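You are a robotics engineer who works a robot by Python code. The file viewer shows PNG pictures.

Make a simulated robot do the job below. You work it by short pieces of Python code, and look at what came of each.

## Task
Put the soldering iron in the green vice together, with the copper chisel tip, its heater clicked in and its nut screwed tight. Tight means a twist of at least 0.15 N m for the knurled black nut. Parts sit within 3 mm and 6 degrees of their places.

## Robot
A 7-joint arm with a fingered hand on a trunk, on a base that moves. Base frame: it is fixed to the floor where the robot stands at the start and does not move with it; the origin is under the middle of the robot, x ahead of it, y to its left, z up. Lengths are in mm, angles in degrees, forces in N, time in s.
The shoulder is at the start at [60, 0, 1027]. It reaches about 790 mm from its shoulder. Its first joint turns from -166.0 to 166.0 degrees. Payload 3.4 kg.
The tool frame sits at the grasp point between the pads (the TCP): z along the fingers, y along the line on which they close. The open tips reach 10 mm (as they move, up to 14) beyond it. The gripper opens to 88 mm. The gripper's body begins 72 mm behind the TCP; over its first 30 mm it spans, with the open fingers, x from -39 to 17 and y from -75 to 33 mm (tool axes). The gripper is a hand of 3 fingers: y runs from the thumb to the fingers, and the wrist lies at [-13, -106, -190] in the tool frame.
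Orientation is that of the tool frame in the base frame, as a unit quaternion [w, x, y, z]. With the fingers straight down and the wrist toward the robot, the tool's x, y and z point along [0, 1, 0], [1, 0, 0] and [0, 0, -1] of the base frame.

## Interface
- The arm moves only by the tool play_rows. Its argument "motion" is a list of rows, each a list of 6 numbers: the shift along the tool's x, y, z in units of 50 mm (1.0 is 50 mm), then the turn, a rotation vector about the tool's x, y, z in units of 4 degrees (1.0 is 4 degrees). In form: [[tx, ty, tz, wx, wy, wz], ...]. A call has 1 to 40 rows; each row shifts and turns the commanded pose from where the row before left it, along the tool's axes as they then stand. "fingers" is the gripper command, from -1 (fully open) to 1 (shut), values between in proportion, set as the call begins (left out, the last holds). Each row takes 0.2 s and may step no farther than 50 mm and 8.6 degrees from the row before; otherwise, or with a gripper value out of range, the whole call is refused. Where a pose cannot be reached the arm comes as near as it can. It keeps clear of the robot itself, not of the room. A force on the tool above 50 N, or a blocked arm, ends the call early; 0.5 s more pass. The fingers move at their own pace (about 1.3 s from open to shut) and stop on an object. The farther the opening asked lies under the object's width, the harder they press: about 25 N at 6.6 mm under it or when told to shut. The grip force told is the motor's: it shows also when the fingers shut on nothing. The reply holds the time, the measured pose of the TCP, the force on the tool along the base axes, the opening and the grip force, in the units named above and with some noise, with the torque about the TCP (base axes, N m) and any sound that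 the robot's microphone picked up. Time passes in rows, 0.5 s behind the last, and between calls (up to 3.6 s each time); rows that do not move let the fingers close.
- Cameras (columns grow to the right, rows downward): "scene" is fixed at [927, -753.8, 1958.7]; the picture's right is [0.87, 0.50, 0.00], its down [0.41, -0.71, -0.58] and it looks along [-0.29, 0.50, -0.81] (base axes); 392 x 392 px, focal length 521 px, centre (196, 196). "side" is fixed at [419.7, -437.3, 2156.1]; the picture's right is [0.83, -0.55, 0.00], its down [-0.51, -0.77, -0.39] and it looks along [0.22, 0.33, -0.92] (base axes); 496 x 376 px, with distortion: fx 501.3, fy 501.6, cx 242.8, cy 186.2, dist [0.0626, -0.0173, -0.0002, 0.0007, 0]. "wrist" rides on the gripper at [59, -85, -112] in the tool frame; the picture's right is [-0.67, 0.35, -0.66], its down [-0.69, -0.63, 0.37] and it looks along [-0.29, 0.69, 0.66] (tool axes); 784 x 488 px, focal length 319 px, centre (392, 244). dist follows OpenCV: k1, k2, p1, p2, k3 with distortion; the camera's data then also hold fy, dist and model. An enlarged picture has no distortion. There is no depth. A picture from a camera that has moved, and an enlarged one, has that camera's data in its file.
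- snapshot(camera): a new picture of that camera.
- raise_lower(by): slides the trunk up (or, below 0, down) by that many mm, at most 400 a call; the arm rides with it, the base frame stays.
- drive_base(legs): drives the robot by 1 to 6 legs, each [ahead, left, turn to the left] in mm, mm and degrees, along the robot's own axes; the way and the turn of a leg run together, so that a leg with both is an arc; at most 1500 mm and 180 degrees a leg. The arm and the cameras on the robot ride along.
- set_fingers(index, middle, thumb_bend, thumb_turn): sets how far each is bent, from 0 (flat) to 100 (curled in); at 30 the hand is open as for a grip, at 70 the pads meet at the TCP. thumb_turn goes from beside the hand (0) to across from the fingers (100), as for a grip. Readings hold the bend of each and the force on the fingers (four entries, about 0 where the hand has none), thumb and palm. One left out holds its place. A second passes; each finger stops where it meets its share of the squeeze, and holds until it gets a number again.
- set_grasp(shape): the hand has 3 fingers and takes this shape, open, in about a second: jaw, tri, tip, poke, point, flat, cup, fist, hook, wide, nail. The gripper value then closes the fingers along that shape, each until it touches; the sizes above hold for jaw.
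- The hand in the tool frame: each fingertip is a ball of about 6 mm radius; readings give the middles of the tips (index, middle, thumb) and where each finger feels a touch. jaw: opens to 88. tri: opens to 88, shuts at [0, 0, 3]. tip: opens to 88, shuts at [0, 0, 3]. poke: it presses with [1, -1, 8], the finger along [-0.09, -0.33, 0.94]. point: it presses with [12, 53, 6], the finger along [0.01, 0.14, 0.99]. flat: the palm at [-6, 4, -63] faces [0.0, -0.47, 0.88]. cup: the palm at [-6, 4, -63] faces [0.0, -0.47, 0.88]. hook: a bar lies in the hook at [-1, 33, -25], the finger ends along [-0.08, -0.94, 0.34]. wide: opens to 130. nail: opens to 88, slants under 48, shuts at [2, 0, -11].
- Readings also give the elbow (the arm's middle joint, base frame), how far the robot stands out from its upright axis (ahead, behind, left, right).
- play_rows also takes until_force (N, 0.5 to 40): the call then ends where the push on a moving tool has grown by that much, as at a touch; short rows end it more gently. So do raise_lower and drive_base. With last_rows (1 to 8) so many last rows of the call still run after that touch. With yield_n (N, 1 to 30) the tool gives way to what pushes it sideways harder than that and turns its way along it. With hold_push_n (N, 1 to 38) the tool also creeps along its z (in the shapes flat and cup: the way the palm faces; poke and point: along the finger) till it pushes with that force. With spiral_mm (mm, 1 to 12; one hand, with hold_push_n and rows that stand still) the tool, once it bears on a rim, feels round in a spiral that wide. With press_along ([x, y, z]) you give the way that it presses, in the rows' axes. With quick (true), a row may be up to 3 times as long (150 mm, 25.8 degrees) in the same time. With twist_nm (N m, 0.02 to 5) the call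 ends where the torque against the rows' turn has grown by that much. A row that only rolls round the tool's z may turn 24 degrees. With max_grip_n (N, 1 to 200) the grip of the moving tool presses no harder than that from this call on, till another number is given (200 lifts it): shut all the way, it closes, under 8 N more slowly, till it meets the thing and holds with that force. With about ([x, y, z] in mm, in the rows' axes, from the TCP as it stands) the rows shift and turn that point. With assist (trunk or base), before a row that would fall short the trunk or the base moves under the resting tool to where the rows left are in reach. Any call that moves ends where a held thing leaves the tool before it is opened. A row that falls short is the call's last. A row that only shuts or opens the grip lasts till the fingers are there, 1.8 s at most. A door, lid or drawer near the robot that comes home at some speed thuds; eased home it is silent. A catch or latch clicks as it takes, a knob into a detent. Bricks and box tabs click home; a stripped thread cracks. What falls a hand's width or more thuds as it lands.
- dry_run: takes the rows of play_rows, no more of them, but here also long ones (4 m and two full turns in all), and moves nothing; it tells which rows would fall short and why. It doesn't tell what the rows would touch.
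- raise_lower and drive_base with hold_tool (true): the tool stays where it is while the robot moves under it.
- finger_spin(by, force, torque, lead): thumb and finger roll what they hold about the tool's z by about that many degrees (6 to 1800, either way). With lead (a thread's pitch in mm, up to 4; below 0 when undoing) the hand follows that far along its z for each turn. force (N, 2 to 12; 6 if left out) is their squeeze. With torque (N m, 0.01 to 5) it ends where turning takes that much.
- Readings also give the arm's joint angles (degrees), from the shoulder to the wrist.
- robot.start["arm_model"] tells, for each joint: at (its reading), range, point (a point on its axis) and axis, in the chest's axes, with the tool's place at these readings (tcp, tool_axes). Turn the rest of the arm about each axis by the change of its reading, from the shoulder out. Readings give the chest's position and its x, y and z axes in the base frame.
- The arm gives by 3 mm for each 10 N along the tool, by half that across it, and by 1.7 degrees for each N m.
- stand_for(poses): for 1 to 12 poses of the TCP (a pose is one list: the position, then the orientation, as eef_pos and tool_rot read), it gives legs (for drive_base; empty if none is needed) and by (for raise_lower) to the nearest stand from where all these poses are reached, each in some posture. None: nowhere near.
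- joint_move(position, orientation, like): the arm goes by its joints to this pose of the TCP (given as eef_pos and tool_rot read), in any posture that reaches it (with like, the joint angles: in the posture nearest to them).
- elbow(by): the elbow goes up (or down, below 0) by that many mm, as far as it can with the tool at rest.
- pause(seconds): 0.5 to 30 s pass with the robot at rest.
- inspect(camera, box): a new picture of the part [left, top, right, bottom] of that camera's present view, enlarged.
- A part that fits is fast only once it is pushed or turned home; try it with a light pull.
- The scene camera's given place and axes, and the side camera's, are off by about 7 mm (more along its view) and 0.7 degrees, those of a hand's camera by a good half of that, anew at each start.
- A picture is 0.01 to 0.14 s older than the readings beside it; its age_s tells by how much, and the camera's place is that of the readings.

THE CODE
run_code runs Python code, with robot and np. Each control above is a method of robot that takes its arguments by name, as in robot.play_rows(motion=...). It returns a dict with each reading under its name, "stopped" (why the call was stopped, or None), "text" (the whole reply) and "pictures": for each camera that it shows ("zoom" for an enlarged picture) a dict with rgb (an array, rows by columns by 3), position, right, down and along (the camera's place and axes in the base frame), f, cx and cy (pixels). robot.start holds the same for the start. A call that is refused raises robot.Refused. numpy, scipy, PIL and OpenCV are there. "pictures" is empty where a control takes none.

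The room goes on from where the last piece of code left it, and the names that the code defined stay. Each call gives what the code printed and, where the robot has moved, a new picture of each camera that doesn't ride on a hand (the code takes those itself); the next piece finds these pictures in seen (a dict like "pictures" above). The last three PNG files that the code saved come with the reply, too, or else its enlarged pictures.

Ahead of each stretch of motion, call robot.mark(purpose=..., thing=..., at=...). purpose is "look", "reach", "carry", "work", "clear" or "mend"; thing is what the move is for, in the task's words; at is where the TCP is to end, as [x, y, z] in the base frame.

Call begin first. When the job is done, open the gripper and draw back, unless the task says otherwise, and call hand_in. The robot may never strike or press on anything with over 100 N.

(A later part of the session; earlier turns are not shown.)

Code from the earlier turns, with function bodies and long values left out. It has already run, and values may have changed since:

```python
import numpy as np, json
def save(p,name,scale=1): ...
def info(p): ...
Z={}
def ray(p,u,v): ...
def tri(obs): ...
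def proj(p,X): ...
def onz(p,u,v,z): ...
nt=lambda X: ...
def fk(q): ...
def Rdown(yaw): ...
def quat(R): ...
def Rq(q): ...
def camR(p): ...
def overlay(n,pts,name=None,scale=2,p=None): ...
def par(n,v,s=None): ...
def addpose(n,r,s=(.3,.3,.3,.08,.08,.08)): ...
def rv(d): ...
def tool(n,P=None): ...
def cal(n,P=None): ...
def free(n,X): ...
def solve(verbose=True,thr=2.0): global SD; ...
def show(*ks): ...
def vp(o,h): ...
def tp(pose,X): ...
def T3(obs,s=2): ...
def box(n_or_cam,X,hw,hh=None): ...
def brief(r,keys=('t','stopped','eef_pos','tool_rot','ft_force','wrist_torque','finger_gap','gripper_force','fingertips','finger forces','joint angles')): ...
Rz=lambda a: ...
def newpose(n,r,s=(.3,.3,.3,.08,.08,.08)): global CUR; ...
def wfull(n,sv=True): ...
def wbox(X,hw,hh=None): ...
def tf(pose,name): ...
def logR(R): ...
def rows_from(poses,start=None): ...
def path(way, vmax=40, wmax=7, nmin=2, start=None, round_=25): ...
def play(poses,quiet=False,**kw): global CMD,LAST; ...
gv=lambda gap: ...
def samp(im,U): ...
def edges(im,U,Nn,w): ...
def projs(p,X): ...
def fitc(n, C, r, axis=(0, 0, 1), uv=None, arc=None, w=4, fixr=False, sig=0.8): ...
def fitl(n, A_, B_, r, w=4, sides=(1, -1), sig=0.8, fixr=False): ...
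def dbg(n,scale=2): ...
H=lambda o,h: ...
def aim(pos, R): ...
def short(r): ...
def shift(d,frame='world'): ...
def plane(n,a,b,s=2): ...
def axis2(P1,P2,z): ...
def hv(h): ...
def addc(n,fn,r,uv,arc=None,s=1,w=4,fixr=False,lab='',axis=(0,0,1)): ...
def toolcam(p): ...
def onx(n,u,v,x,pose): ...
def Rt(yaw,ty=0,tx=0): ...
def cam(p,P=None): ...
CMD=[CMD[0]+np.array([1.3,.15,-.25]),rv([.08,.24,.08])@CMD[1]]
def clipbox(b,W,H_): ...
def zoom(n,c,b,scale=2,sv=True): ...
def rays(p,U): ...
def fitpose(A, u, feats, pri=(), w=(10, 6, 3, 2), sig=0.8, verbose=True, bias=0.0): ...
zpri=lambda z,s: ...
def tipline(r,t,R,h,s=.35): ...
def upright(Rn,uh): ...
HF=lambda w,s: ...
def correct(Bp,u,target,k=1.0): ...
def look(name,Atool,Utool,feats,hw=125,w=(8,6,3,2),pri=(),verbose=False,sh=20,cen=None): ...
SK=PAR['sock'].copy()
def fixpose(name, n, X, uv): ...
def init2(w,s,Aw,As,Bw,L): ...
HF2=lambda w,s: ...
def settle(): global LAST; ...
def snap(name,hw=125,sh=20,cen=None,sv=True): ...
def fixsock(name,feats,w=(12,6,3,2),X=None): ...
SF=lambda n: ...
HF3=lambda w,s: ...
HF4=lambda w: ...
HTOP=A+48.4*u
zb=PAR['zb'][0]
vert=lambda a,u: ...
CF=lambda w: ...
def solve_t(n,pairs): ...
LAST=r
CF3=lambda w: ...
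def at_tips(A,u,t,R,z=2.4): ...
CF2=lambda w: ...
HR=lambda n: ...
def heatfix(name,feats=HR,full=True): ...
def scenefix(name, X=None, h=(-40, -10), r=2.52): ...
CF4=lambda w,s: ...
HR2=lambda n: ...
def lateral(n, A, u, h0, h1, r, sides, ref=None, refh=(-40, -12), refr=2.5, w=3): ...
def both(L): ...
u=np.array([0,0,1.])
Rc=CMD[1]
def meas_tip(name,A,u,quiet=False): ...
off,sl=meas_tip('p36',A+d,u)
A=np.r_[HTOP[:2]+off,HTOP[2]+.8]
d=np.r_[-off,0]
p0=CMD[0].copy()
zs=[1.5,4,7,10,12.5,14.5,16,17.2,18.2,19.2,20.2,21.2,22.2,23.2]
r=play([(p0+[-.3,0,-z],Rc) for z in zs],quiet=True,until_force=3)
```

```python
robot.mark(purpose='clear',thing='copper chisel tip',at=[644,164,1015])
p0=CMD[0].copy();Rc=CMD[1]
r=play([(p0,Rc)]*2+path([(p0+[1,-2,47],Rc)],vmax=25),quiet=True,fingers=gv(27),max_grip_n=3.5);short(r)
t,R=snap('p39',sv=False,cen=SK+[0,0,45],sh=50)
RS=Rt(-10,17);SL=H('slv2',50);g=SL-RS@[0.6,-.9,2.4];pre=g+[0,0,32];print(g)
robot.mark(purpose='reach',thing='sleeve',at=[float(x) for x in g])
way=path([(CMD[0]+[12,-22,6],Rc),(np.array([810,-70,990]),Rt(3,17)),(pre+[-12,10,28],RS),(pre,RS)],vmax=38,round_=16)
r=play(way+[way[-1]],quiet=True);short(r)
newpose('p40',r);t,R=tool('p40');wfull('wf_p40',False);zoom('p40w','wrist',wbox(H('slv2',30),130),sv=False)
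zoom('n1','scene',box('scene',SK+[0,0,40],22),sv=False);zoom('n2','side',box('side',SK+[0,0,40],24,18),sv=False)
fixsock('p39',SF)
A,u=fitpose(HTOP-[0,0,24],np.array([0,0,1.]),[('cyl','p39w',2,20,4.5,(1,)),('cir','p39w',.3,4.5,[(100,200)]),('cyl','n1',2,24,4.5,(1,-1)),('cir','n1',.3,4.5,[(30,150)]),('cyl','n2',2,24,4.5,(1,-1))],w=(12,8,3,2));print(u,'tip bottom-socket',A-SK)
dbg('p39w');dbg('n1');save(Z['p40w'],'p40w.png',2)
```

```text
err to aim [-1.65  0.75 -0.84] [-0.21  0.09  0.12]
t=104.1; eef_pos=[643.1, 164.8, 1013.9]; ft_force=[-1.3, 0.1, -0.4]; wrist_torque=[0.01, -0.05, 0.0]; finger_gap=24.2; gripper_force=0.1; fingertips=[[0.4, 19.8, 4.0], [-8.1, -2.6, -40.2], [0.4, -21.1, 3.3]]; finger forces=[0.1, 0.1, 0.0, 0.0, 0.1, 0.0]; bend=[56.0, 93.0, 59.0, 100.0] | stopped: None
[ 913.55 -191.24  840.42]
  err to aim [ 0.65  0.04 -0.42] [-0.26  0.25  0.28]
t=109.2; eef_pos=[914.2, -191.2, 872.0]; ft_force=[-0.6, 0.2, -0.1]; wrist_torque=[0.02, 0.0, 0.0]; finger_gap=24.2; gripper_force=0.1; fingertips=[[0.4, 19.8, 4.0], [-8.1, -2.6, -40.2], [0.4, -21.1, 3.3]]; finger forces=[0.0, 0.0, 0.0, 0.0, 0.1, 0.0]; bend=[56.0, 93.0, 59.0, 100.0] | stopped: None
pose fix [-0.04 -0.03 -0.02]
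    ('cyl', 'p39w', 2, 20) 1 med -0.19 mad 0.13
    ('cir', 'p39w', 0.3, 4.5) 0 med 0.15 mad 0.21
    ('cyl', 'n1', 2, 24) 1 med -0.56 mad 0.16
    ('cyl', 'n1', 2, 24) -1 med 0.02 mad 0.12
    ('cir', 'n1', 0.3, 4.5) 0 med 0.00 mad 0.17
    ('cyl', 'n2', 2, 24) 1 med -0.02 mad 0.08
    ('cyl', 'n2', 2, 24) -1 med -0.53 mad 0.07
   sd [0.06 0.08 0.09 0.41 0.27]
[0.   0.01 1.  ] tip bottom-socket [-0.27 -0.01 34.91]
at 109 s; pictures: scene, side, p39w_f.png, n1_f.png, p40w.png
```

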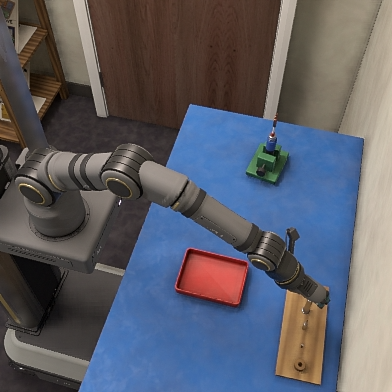

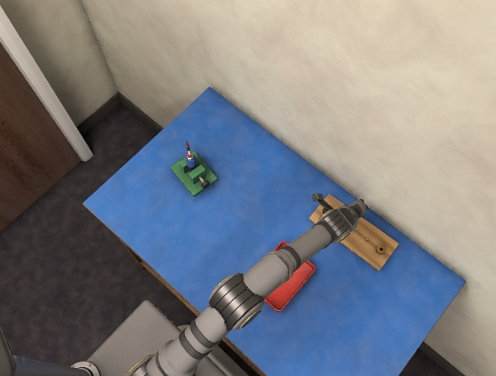

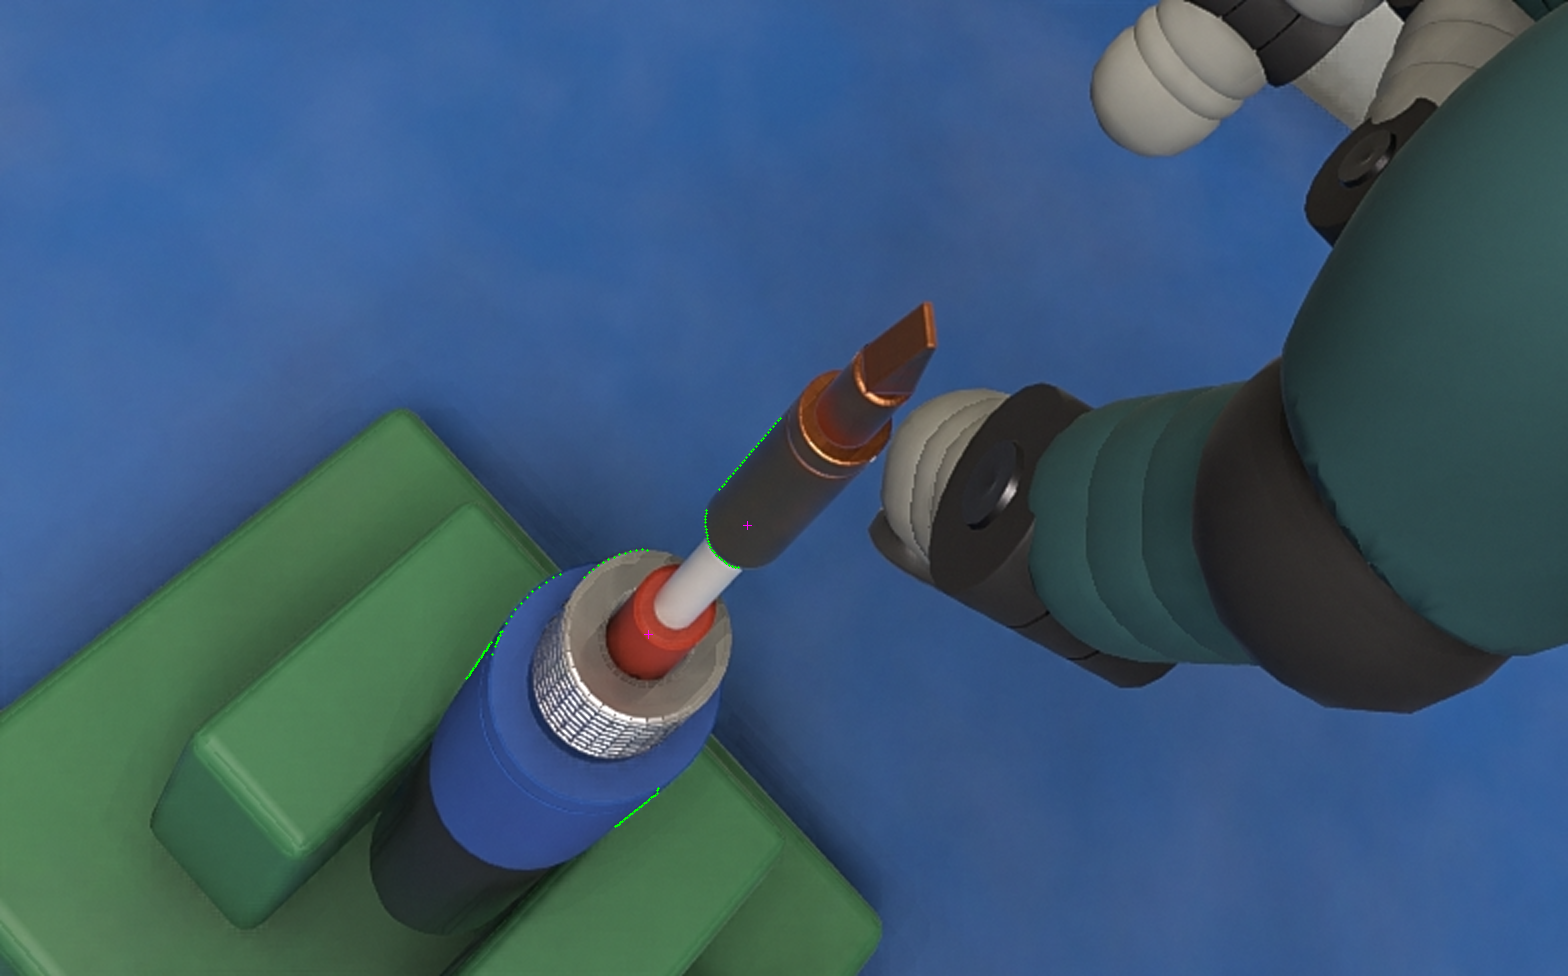

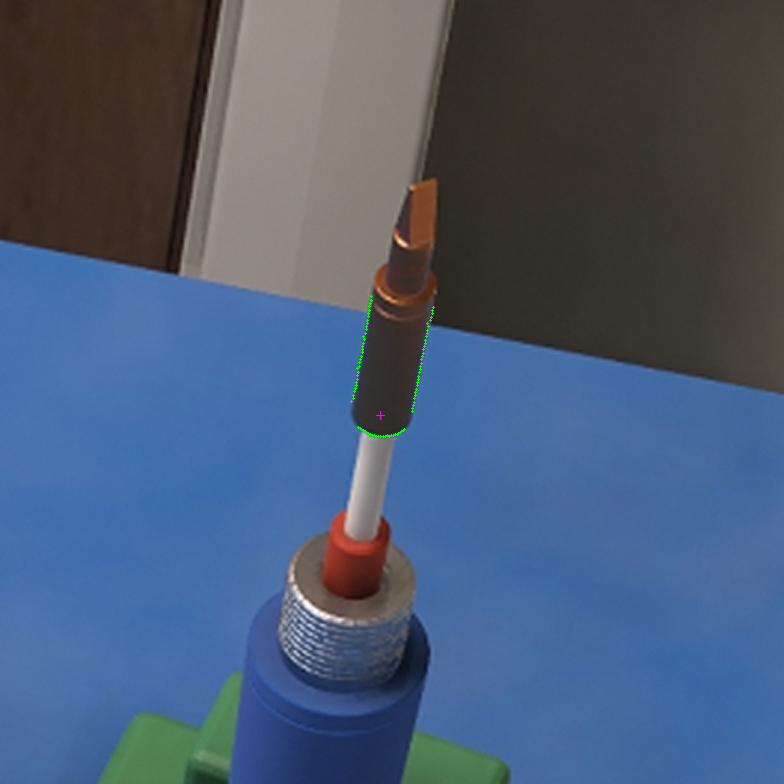

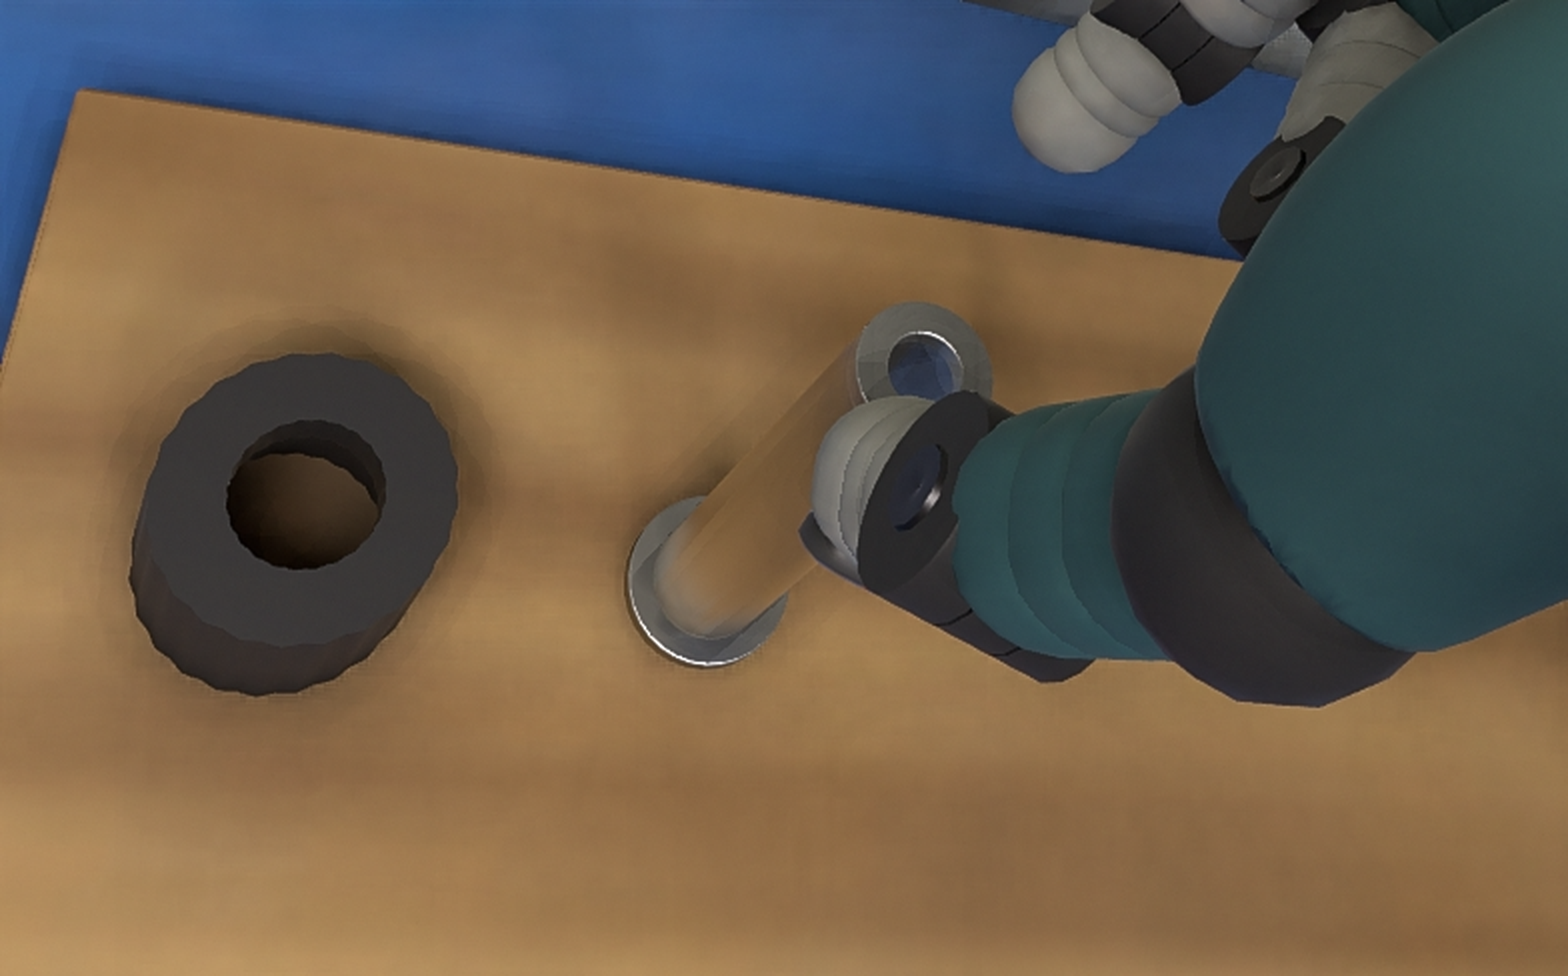

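```python
TIPB=A.copy();TIPU=u.copy()
p=cal('p40w');print(proj(p,H('slv2',65.4))*2,proj(p,H('slv2',1.5))*2)
A0=onz(p,925/2,368/2,zb+65.4)-[0,0,65.4]
SLF=lambda w:[('cir',w,65.3,6.5,[(225,10)]),('cir',w,65.4,3.5,[(130,215)]),('cir',w,1.4,9.25,[(150,250),(10,40)])]
A,u=fitpose(A0,[0,0,1],SLF('p40w'),pri=[lambda a,u:u[:2]/.003],w=(10,6,3,2));print(A,u,H('slv2',0));dbg('p40w')
want=A+[0,0,50]-R@[0.6,-.9,2.4];print('delta',want-t)
a=(CMD[0]+want-t,CMD[1])
way=path([(a[0]+[0,0,20],a[1]),a],vmax=9,round_=6);r=play(way+[way[-1]],quiet=True,fingers=gv(24));short(r)
newpose('p41',r);t,R=tool('p41');wfull('wf_p41',False);zoom('p41w','wrist',wbox(t-[0,0,12],120),sv=False)
SLF2=lambda w:[('cir',w,65.3,6.5,[(225,40)]),('cir',w,65.4,3.5,[(70,215)]),('cir',w,1.4,9.25,[(150,250)])]
A,u=fitpose(A+(t-want),[0,0,1],SLF2('p41w'),pri=[lambda a,u:u[:2]/.003],w=(14,8,3,2));print(A,u,at_tips(A,u,t,R));dbg('p41w')
```

```text
[912.4  360.67] [699.72 570.1 ]
    ('cir', 'p40w', 65.3, 6.5) 0 med 0.04 mad 0.06
    ('cir', 'p40w', 65.4, 3.5) 0 med 0.09 mad 0.06
    ('cir', 'p40w', 1.4, 9.25) 0 med -0.07 mad 0.12
   sd [0.35 0.14 0.8  0.1  0.15]
[ 912.48 -191.35  788.17] [0. 0. 1.] [ 912.89 -189.83  788.3 ]
delta [ -1.04  -1.55 -31.71]
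  err to aim [-0.01 -0.3  -0.11] [-0.26  0.25  0.28]
t=110.6; eef_pos=[912.5, -193.1, 840.6]; ft_force=[0.5, 0.0, -0.4]; wrist_torque=[-0.02, -0.01, -0.01]; finger_gap=22.2; gripper_force=0.1; fingertips=[[0.0, 18.3, 4.7], [-8.1, -2.6, -40.2], [-0.8, -19.1, 3.4]]; finger forces=[0.0, 0.0, 0.0, 0.1, 0.0, 0.0]; bend=[57.0, 93.0, 59.0, 100.0] | stopped: None
    ('cir', 'p41w', 65.3, 6.5) 0 med -0.03 mad 0.07
    ('cir', 'p41w', 65.4, 3.5) 0 med 0.03 mad 0.06
    ('cir', 'p41w', 1.4, 9.25) 0 med -0.02 mad 0.08
   sd [0.24 0.09 0.44 0.1  0.11]
[ 912.58 -191.05  788.81] [0. 0. 1.] (array([ 1.51, -0.27,  2.4 ]), np.float64(49.92932297230865))
at 111 s; pictures: scene, side, p40w_f.png, p41w_f.png
```

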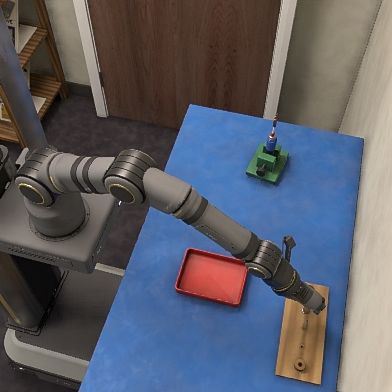

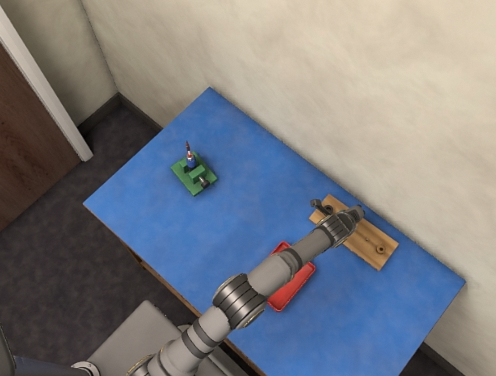

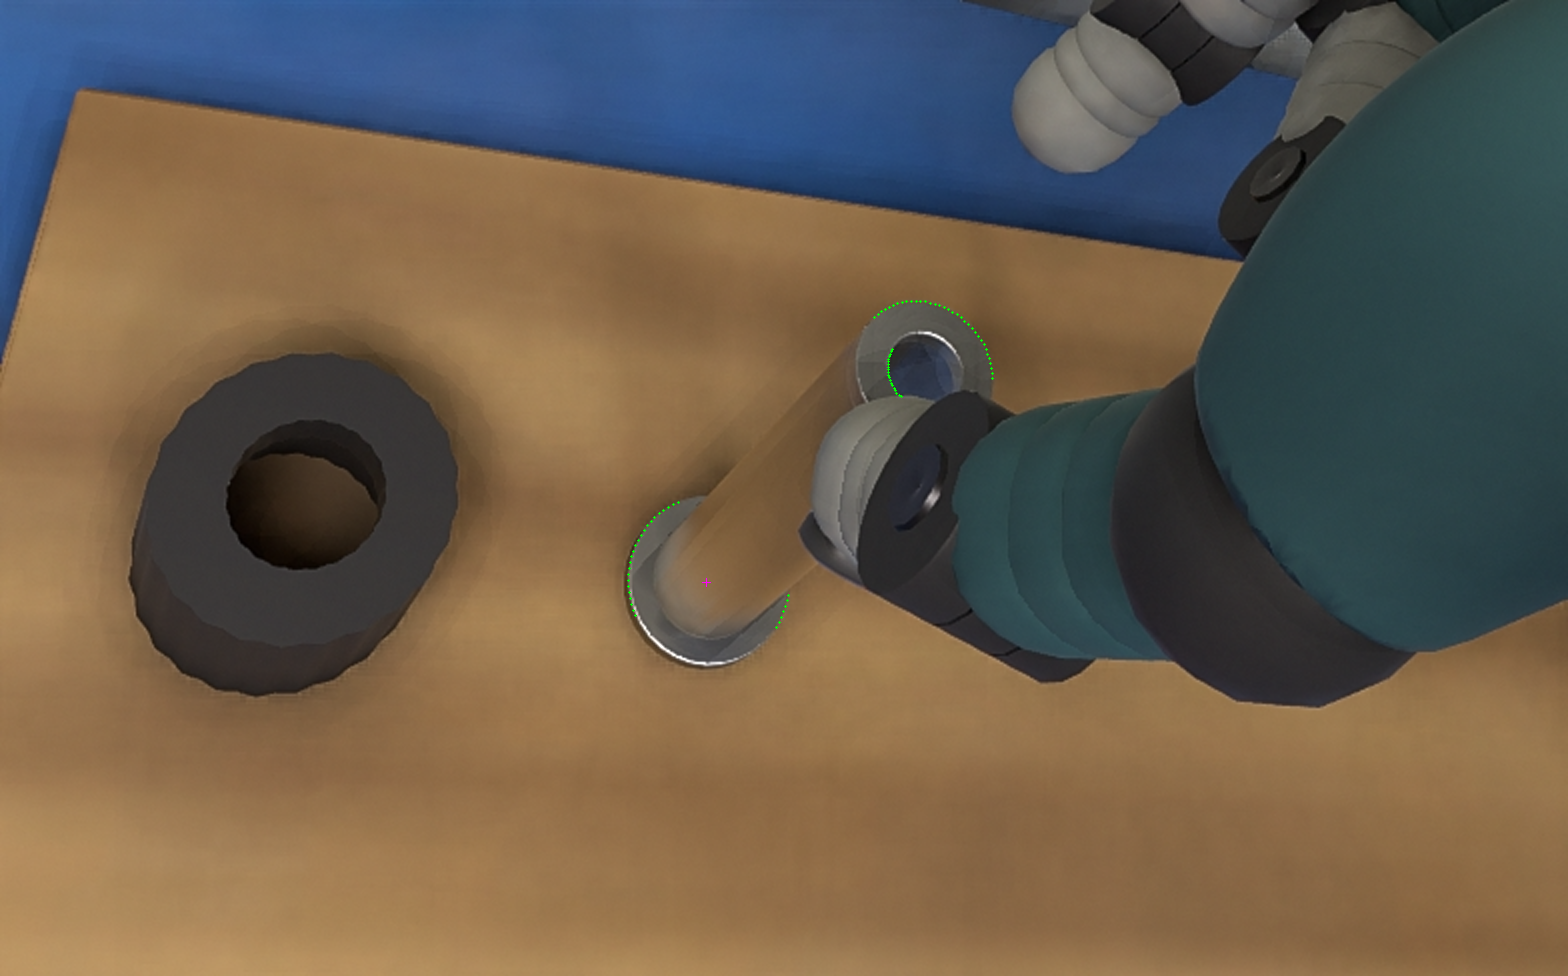

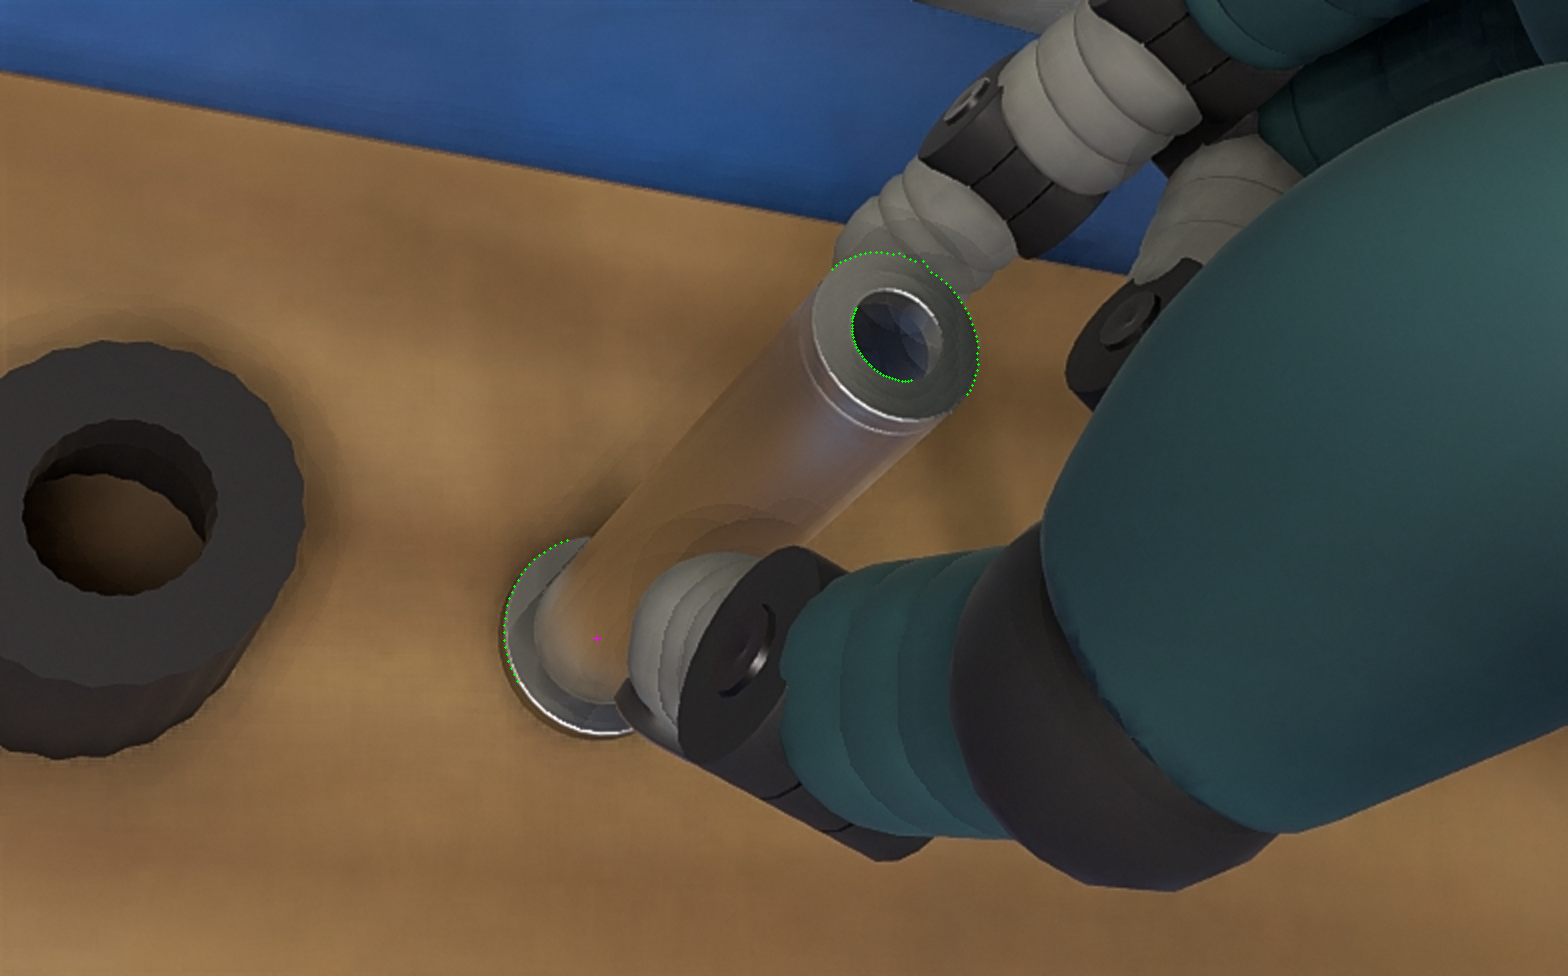

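```python
import inspect as _i
short(LAST)
print(LAST['text'])
wfull('chk',True)
t,R=tool('p41')
zoom('chkw','wrist',wbox(t+[0,0,-10],125));zoom('chks','scene',box('scene',t+[0,0,-20],24))
print(at_tips(A,u,t,R),A,u,t)
```

```text
t=110.6; eef_pos=[912.5, -193.1, 840.6]; ft_force=[0.5, 0.0, -0.4]; wrist_torque=[-0.02, -0.01, -0.01]; finger_gap=22.2; gripper_force=0.1; fingertips=[[0.0, 18.3, 4.7], [-8.1, -2.6, -40.2], [-0.8, -19.1, 3.4]]; finger forces=[0.0, 0.0, 0.0, 0.1, 0.0, 0.0]; bend=[57.0, 93.0, 59.0, 100.0] | stopped: None
t: 110.6
eef_pos: [912.5, -193.1, 840.6]
tool_rot: [-0.095, 0.757, 0.638, 0.11]
ft_force: [0.5, 0.0, -0.4]
wrist_torque: [-0.02, -0.01, -0.01]
finger_gap: 22.2
gripper_force: 0.1
shape: tip
bend: [57.0, 93.0, 59.0, 100.0]
finger forces: [0.0, 0.0, 0.0, 0.1, 0.0, 0.0]
fingertips: [[0.0, 18.3, 4.7], [-8.1, -2.6, -40.2], [-0.8, -19.1, 3.4]]
joint angles: [8.1, 55.2, 0.8, 65.3, 7.0, 19.7, 16.2]
elbow: [514.5, -274.8, 1147.1]
joints allow a turn about the tool's z of: [50.0, -60.0]
trunk travel left (down, up): [-500.0, 90.0]
robot x, y, heading: [223.2, -317.0, 14.6]
stands out: [734.0, 268.0, 272.0, 272.0]
chest position: [224.4, -316.8, 1026.8]
chest axes: [[0.9683, 0.2496, -0.0002], [-0.2496, 0.9683, -0.0004], [0.0001, 0.0004, 1.0]]
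(array([ 1.51, -0.27,  2.4 ]), np.float64(49.92932297230865)) [ 912.58 -191.05  788.81] [0. 0. 1.] [ 912.5 -193.1  840.6]
at 111 s; pictures: chk.png, chkw.png, chks.png
```

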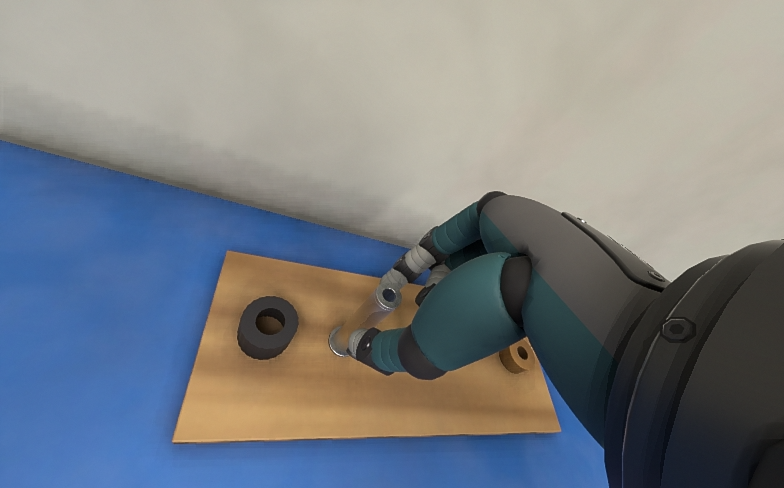

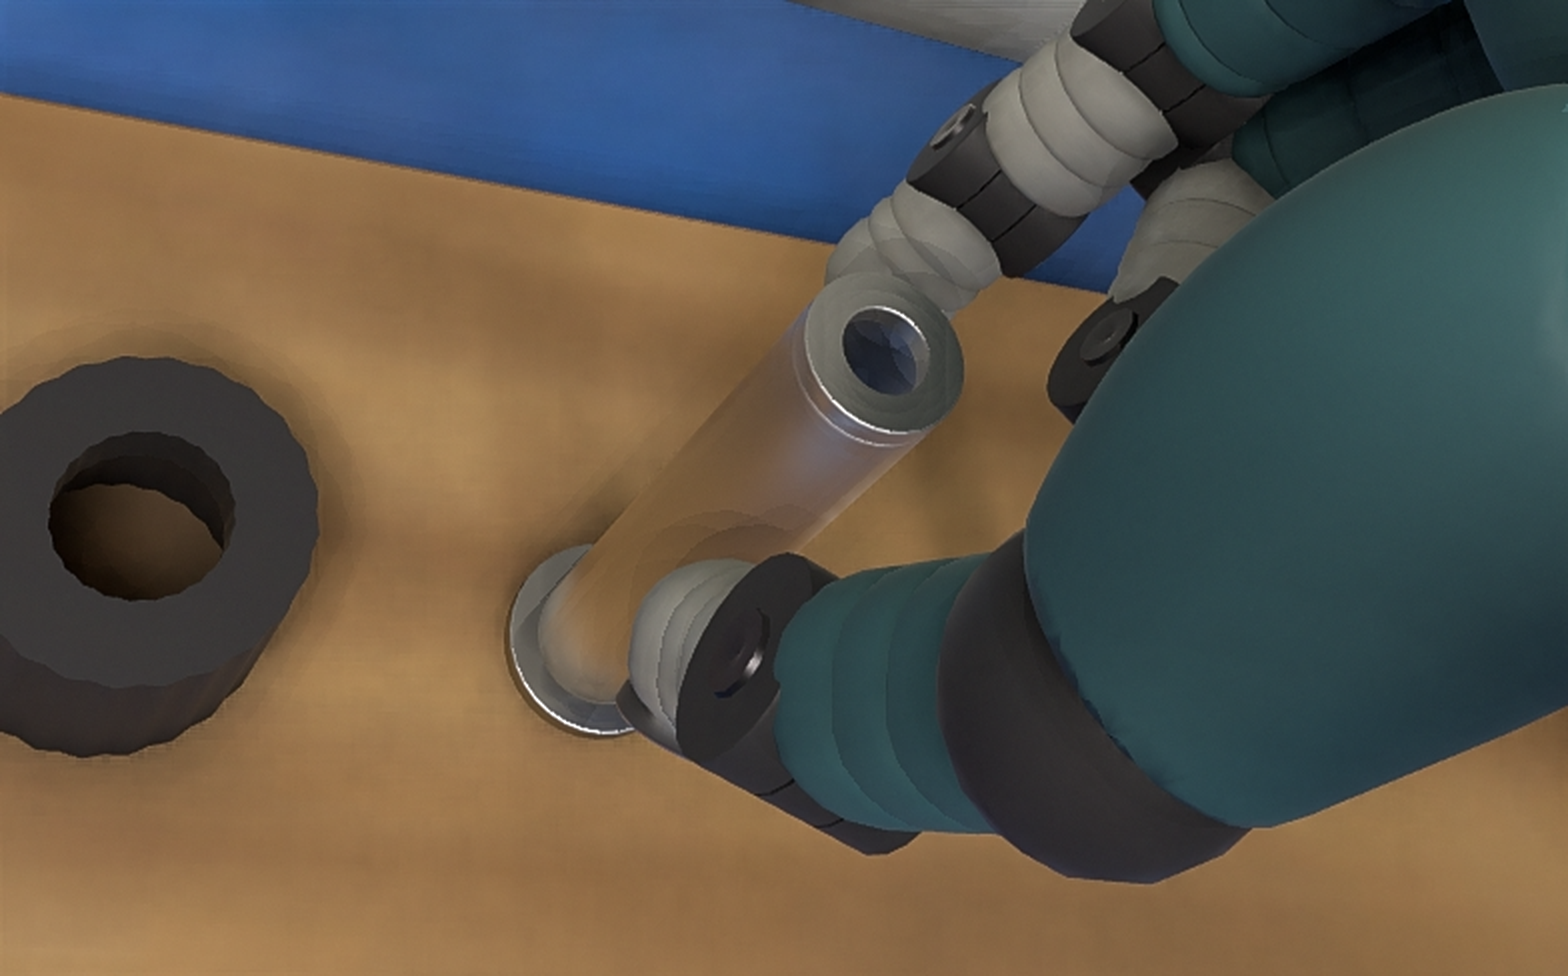

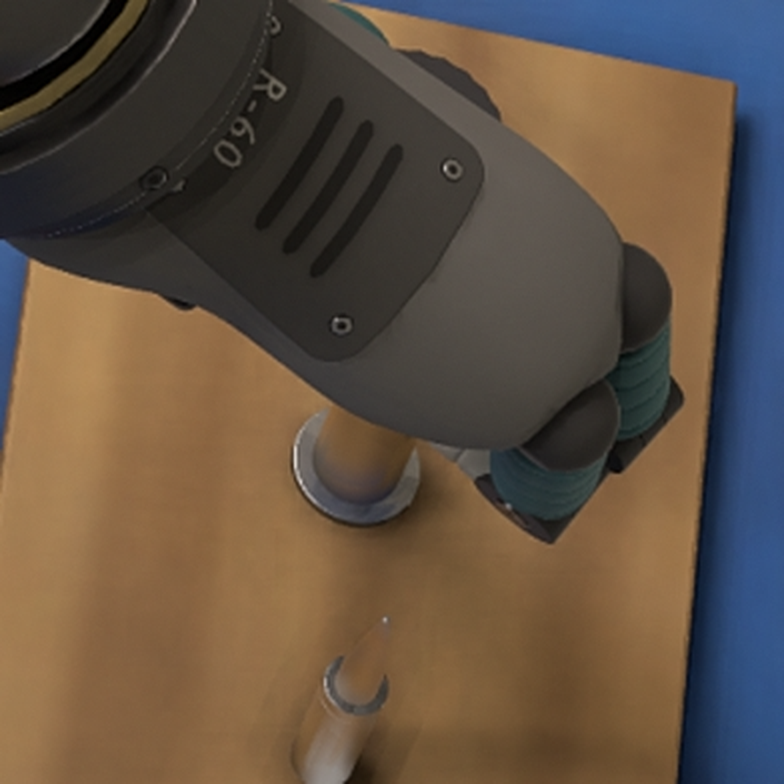

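```python
robot.mark(purpose='reach',thing='sleeve',at=[913.2,-191.8,840.9])
r=play([shift([1.1,0.4,0],'tool')],quiet=True);short(r)
t,R=snap('p42',cen=t+[0,0,-10],sv=False)
A,u=fitpose(A,[0,0,1],SLF2('p42w'),pri=[vert,zpri(788.8,.3)],w=(14,8,3,2));print(A,at_tips(A,u,t,R));dbg('p42w')
```

```text
err to aim [ 0.21 -0.37 -0.83] [-0.26  0.25  0.28]
t=111.1; eef_pos=[913.3, -192.2, 840.2]; ft_force=[-0.1, -0.1, 0.3]; wrist_torque=[0.0, 0.0, 0.0]; finger_gap=22.2; gripper_force=0.1; fingertips=[[0.0, 18.3, 4.7], [-8.1, -2.6, -40.2], [-0.8, -19.1, 3.4]]; finger forces=[0.1, 0.1, 0.0, 0.1, 0.0, 0.1]; bend=[57.0, 93.0, 59.0, 100.0] | stopped: None
    ('cir', 'p42w', 65.3, 6.5) 0 med 0.04 mad 0.12
    ('cir', 'p42w', 65.4, 3.5) 0 med 0.03 mad 0.04
    ('cir', 'p42w', 1.4, 9.25) 0 med -0.04 mad 0.10
   sd [0.24 0.08 0.36 0.09 0.03]
[ 912.79 -190.77  788.  ] (array([ 0.73, -0.75,  2.4 ]), np.float64(50.11914445496631))
at 111 s; pictures: scene, side, p42w_f.png
```

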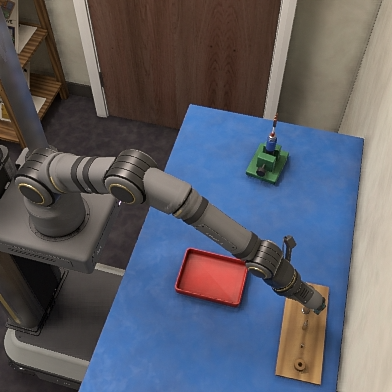

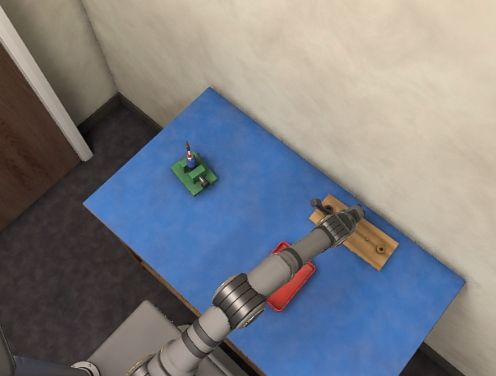

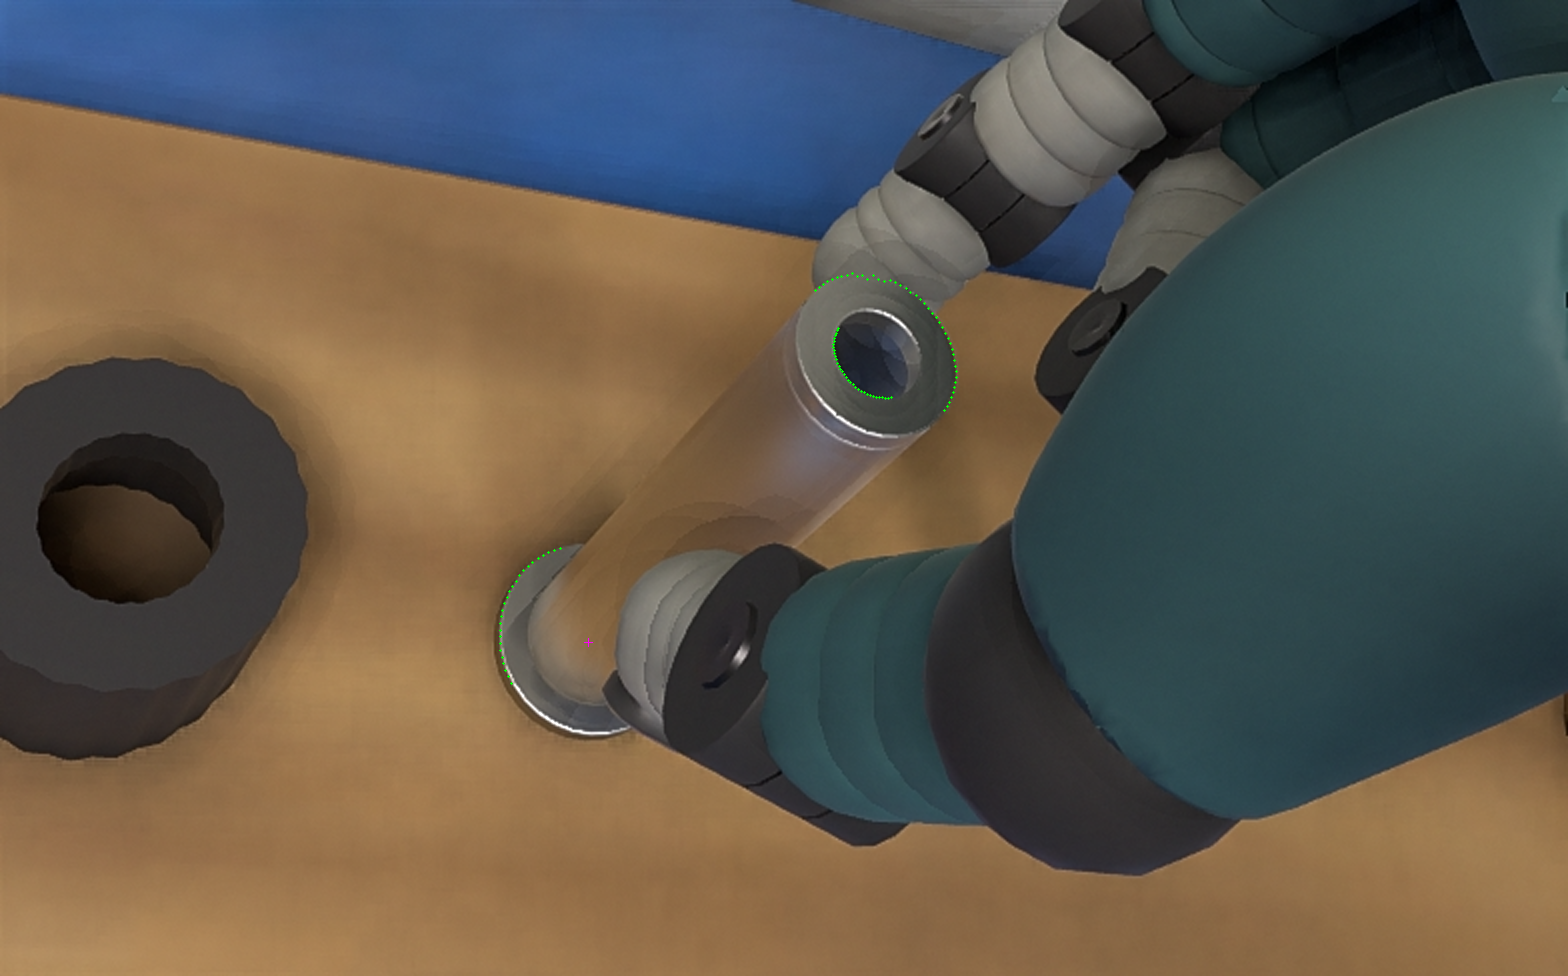

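```python
r=play([CMD]*7,quiet=True,fingers=1,max_grip_n=3.5);short(r)
t,R=snap('p43',cen=t+[0,0,-10],sv=False)
A1,u1=fitpose(A,[0,0,1],SLF2('p43w'),pri=[zpri(788.3,.5)],w=(14,8,3,2));print(A1,u1,at_tips(A1,u1,t,R));dbg('p43w')
save(Z['p43s'],'p43s.png',2)
```

```text
err to aim [ 0.61  1.33 -0.83] [-0.26  0.25  0.28]
t=113.2; eef_pos=[913.7, -190.5, 840.2]; ft_force=[0.5, 0.2, -0.7]; wrist_torque=[0.01, 0.0, -0.03]; finger_gap=6.5; gripper_force=3.7; fingertips=[[1.0, 9.7, 3.8], [-7.0, -3.6, -44.5], [0.6, -13.3, 1.9]]; finger forces=[3.7, 0.0, 0.0, 0.1, 3.6, 0.0]; bend=[65.0, 97.0, 64.0, 100.0] | stopped: None
   > mean force: [0.06, -0.04, 0.23]
   > touch: [[-0.3, 4.9, 3.8], -, [1.8, -7.9, 2.8]]
    ('cir', 'p43w', 65.3, 6.5) 0 med 0.03 mad 0.10
    ('cir', 'p43w', 65.4, 3.5) 0 med 0.07 mad 0.09
    ('cir', 'p43w', 1.4, 9.25) 0 med 0.01 mad 0.07
   sd [0.25 0.1  0.52 0.12 0.15]
[ 912.2  -189.47  789.34] [0.   0.01 1.  ] (array([ 0.37, -1.5 ,  2.4 ]), np.float64(48.673418153254346))
at 113 s; pictures: scene, side, p43w_f.png, p43s.png
```

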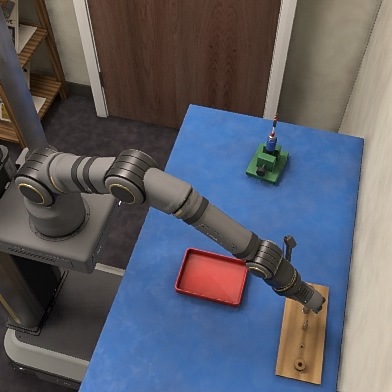

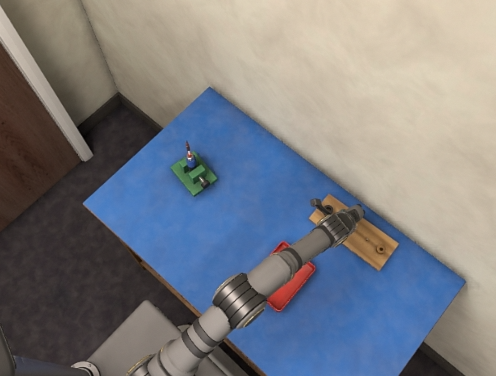

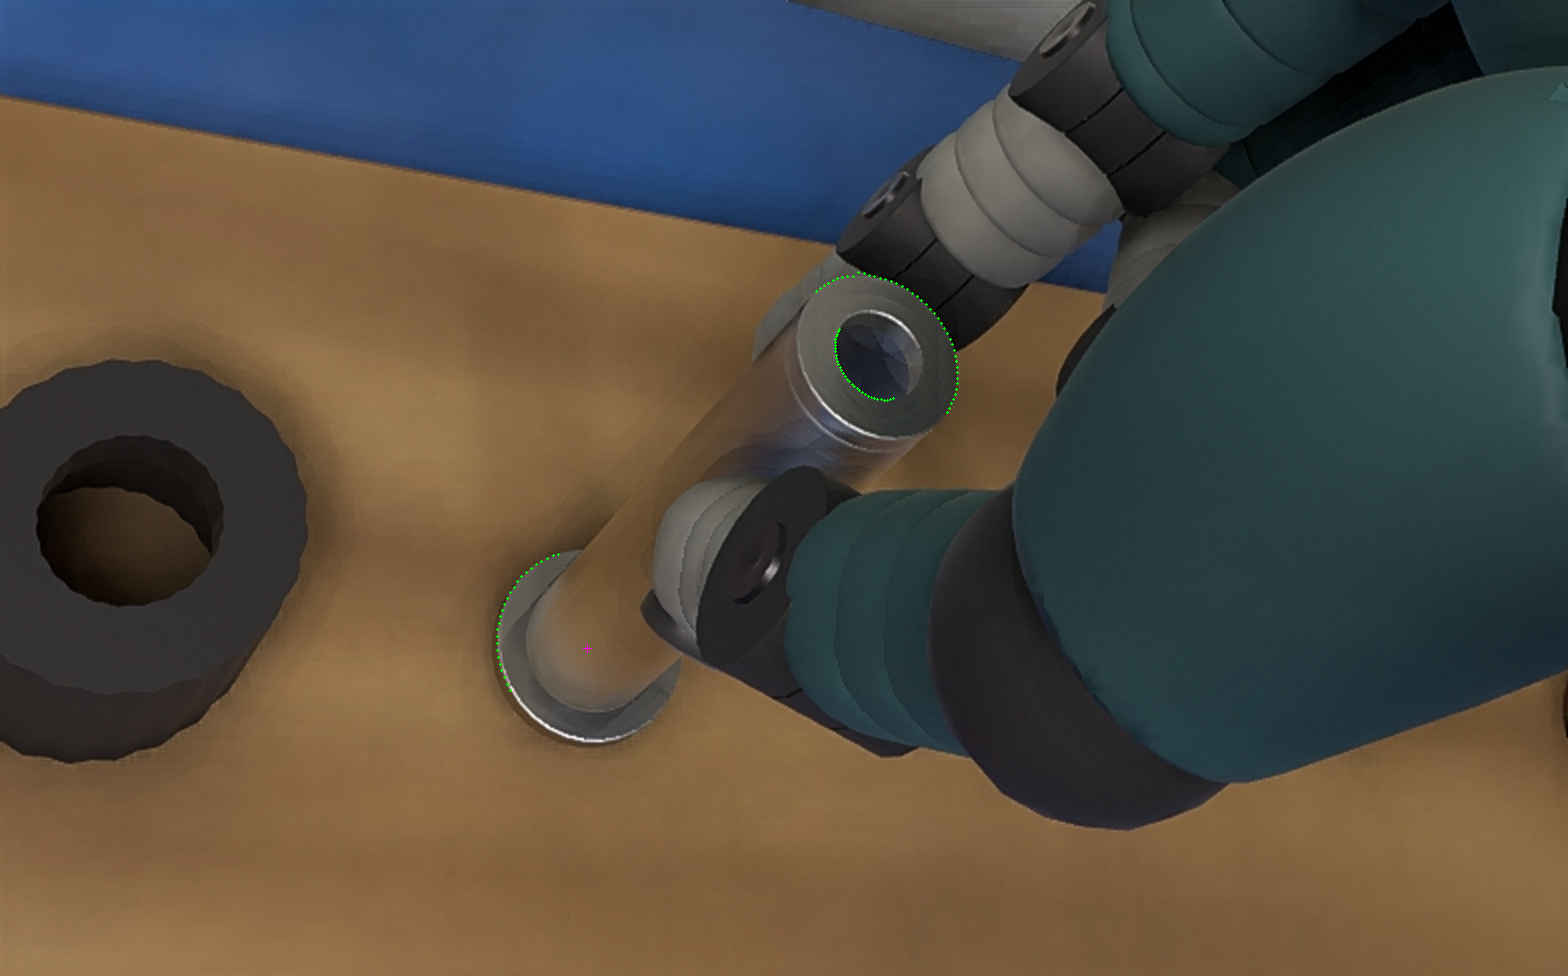

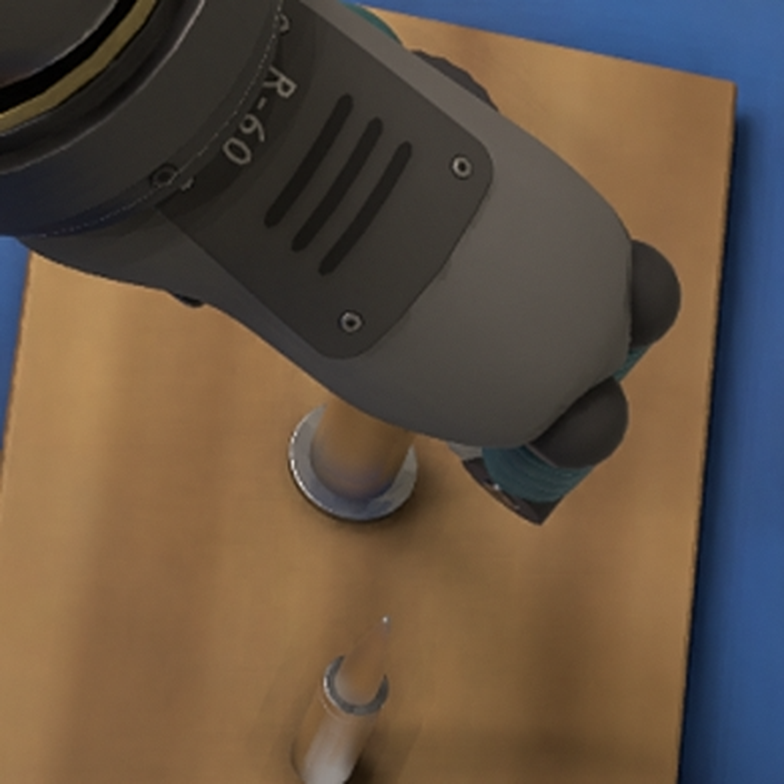

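```python
robot.mark(purpose='carry',thing='sleeve',at=[913,-192,900])
Ah=R.T@(A1-t);uh=R.T@u1
r=play(path([shift([0,0,60])],vmax=12),quiet=True);short(r)
newpose('p44',r);t,R=tool('p44');A=t+R@Ah;u=R@uh
t,R=snap('p44',cen=t+[0,0,-10],sv=False)
A1,u1=fitpose(A,u,SLF2('p44w'),pri=[lambda a,u_:(at_tips(a,u_,t,R)[0][1]+1.5)/.5],w=(14,8,3,2));print(A1,u1,at_tips(A1,u1,t,R));dbg('p44w')
save(Z['p44s'],'p44s.png',2)
```

```text
err to aim [-1.29  0.73  0.67] [-0.26  0.25  0.28]
t=115.2; eef_pos=[911.8, -191.1, 901.7]; ft_force=[-0.5, -0.1, -1.1]; wrist_torque=[0.03, 0.02, 0.0]; finger_gap=6.5; gripper_force=3.3; fingertips=[[1.0, 9.7, 3.8], [-7.0, -3.6, -44.5], [0.6, -13.3, 1.9]]; finger forces=[3.6, 0.0, 0.1, 0.0, 3.6, 0.1]; bend=[65.0, 97.0, 64.0, 100.0] | stopped: None
   > touch: [[-0.7, 4.5, 4.0], -, [1.3, -7.4, 3.7]]
    ('cir', 'p44w', 65.3, 6.5) 0 med 0.03 mad 0.17
    ('cir', 'p44w', 65.4, 3.5) 0 med 0.03 mad 0.05
    ('cir', 'p44w', 1.4, 9.25) 0 med -0.01 mad 0.26
   sd [0.27 0.1  0.5  0.12 0.17]
[ 907.69 -188.41  851.56] [ 0.05 -0.02  1.  ] (array([ 0.6, -2.1,  2.4]), np.float64(48.08289575238366))
at 115 s; pictures: scene, side, p44w_f.png, p44s.png
```

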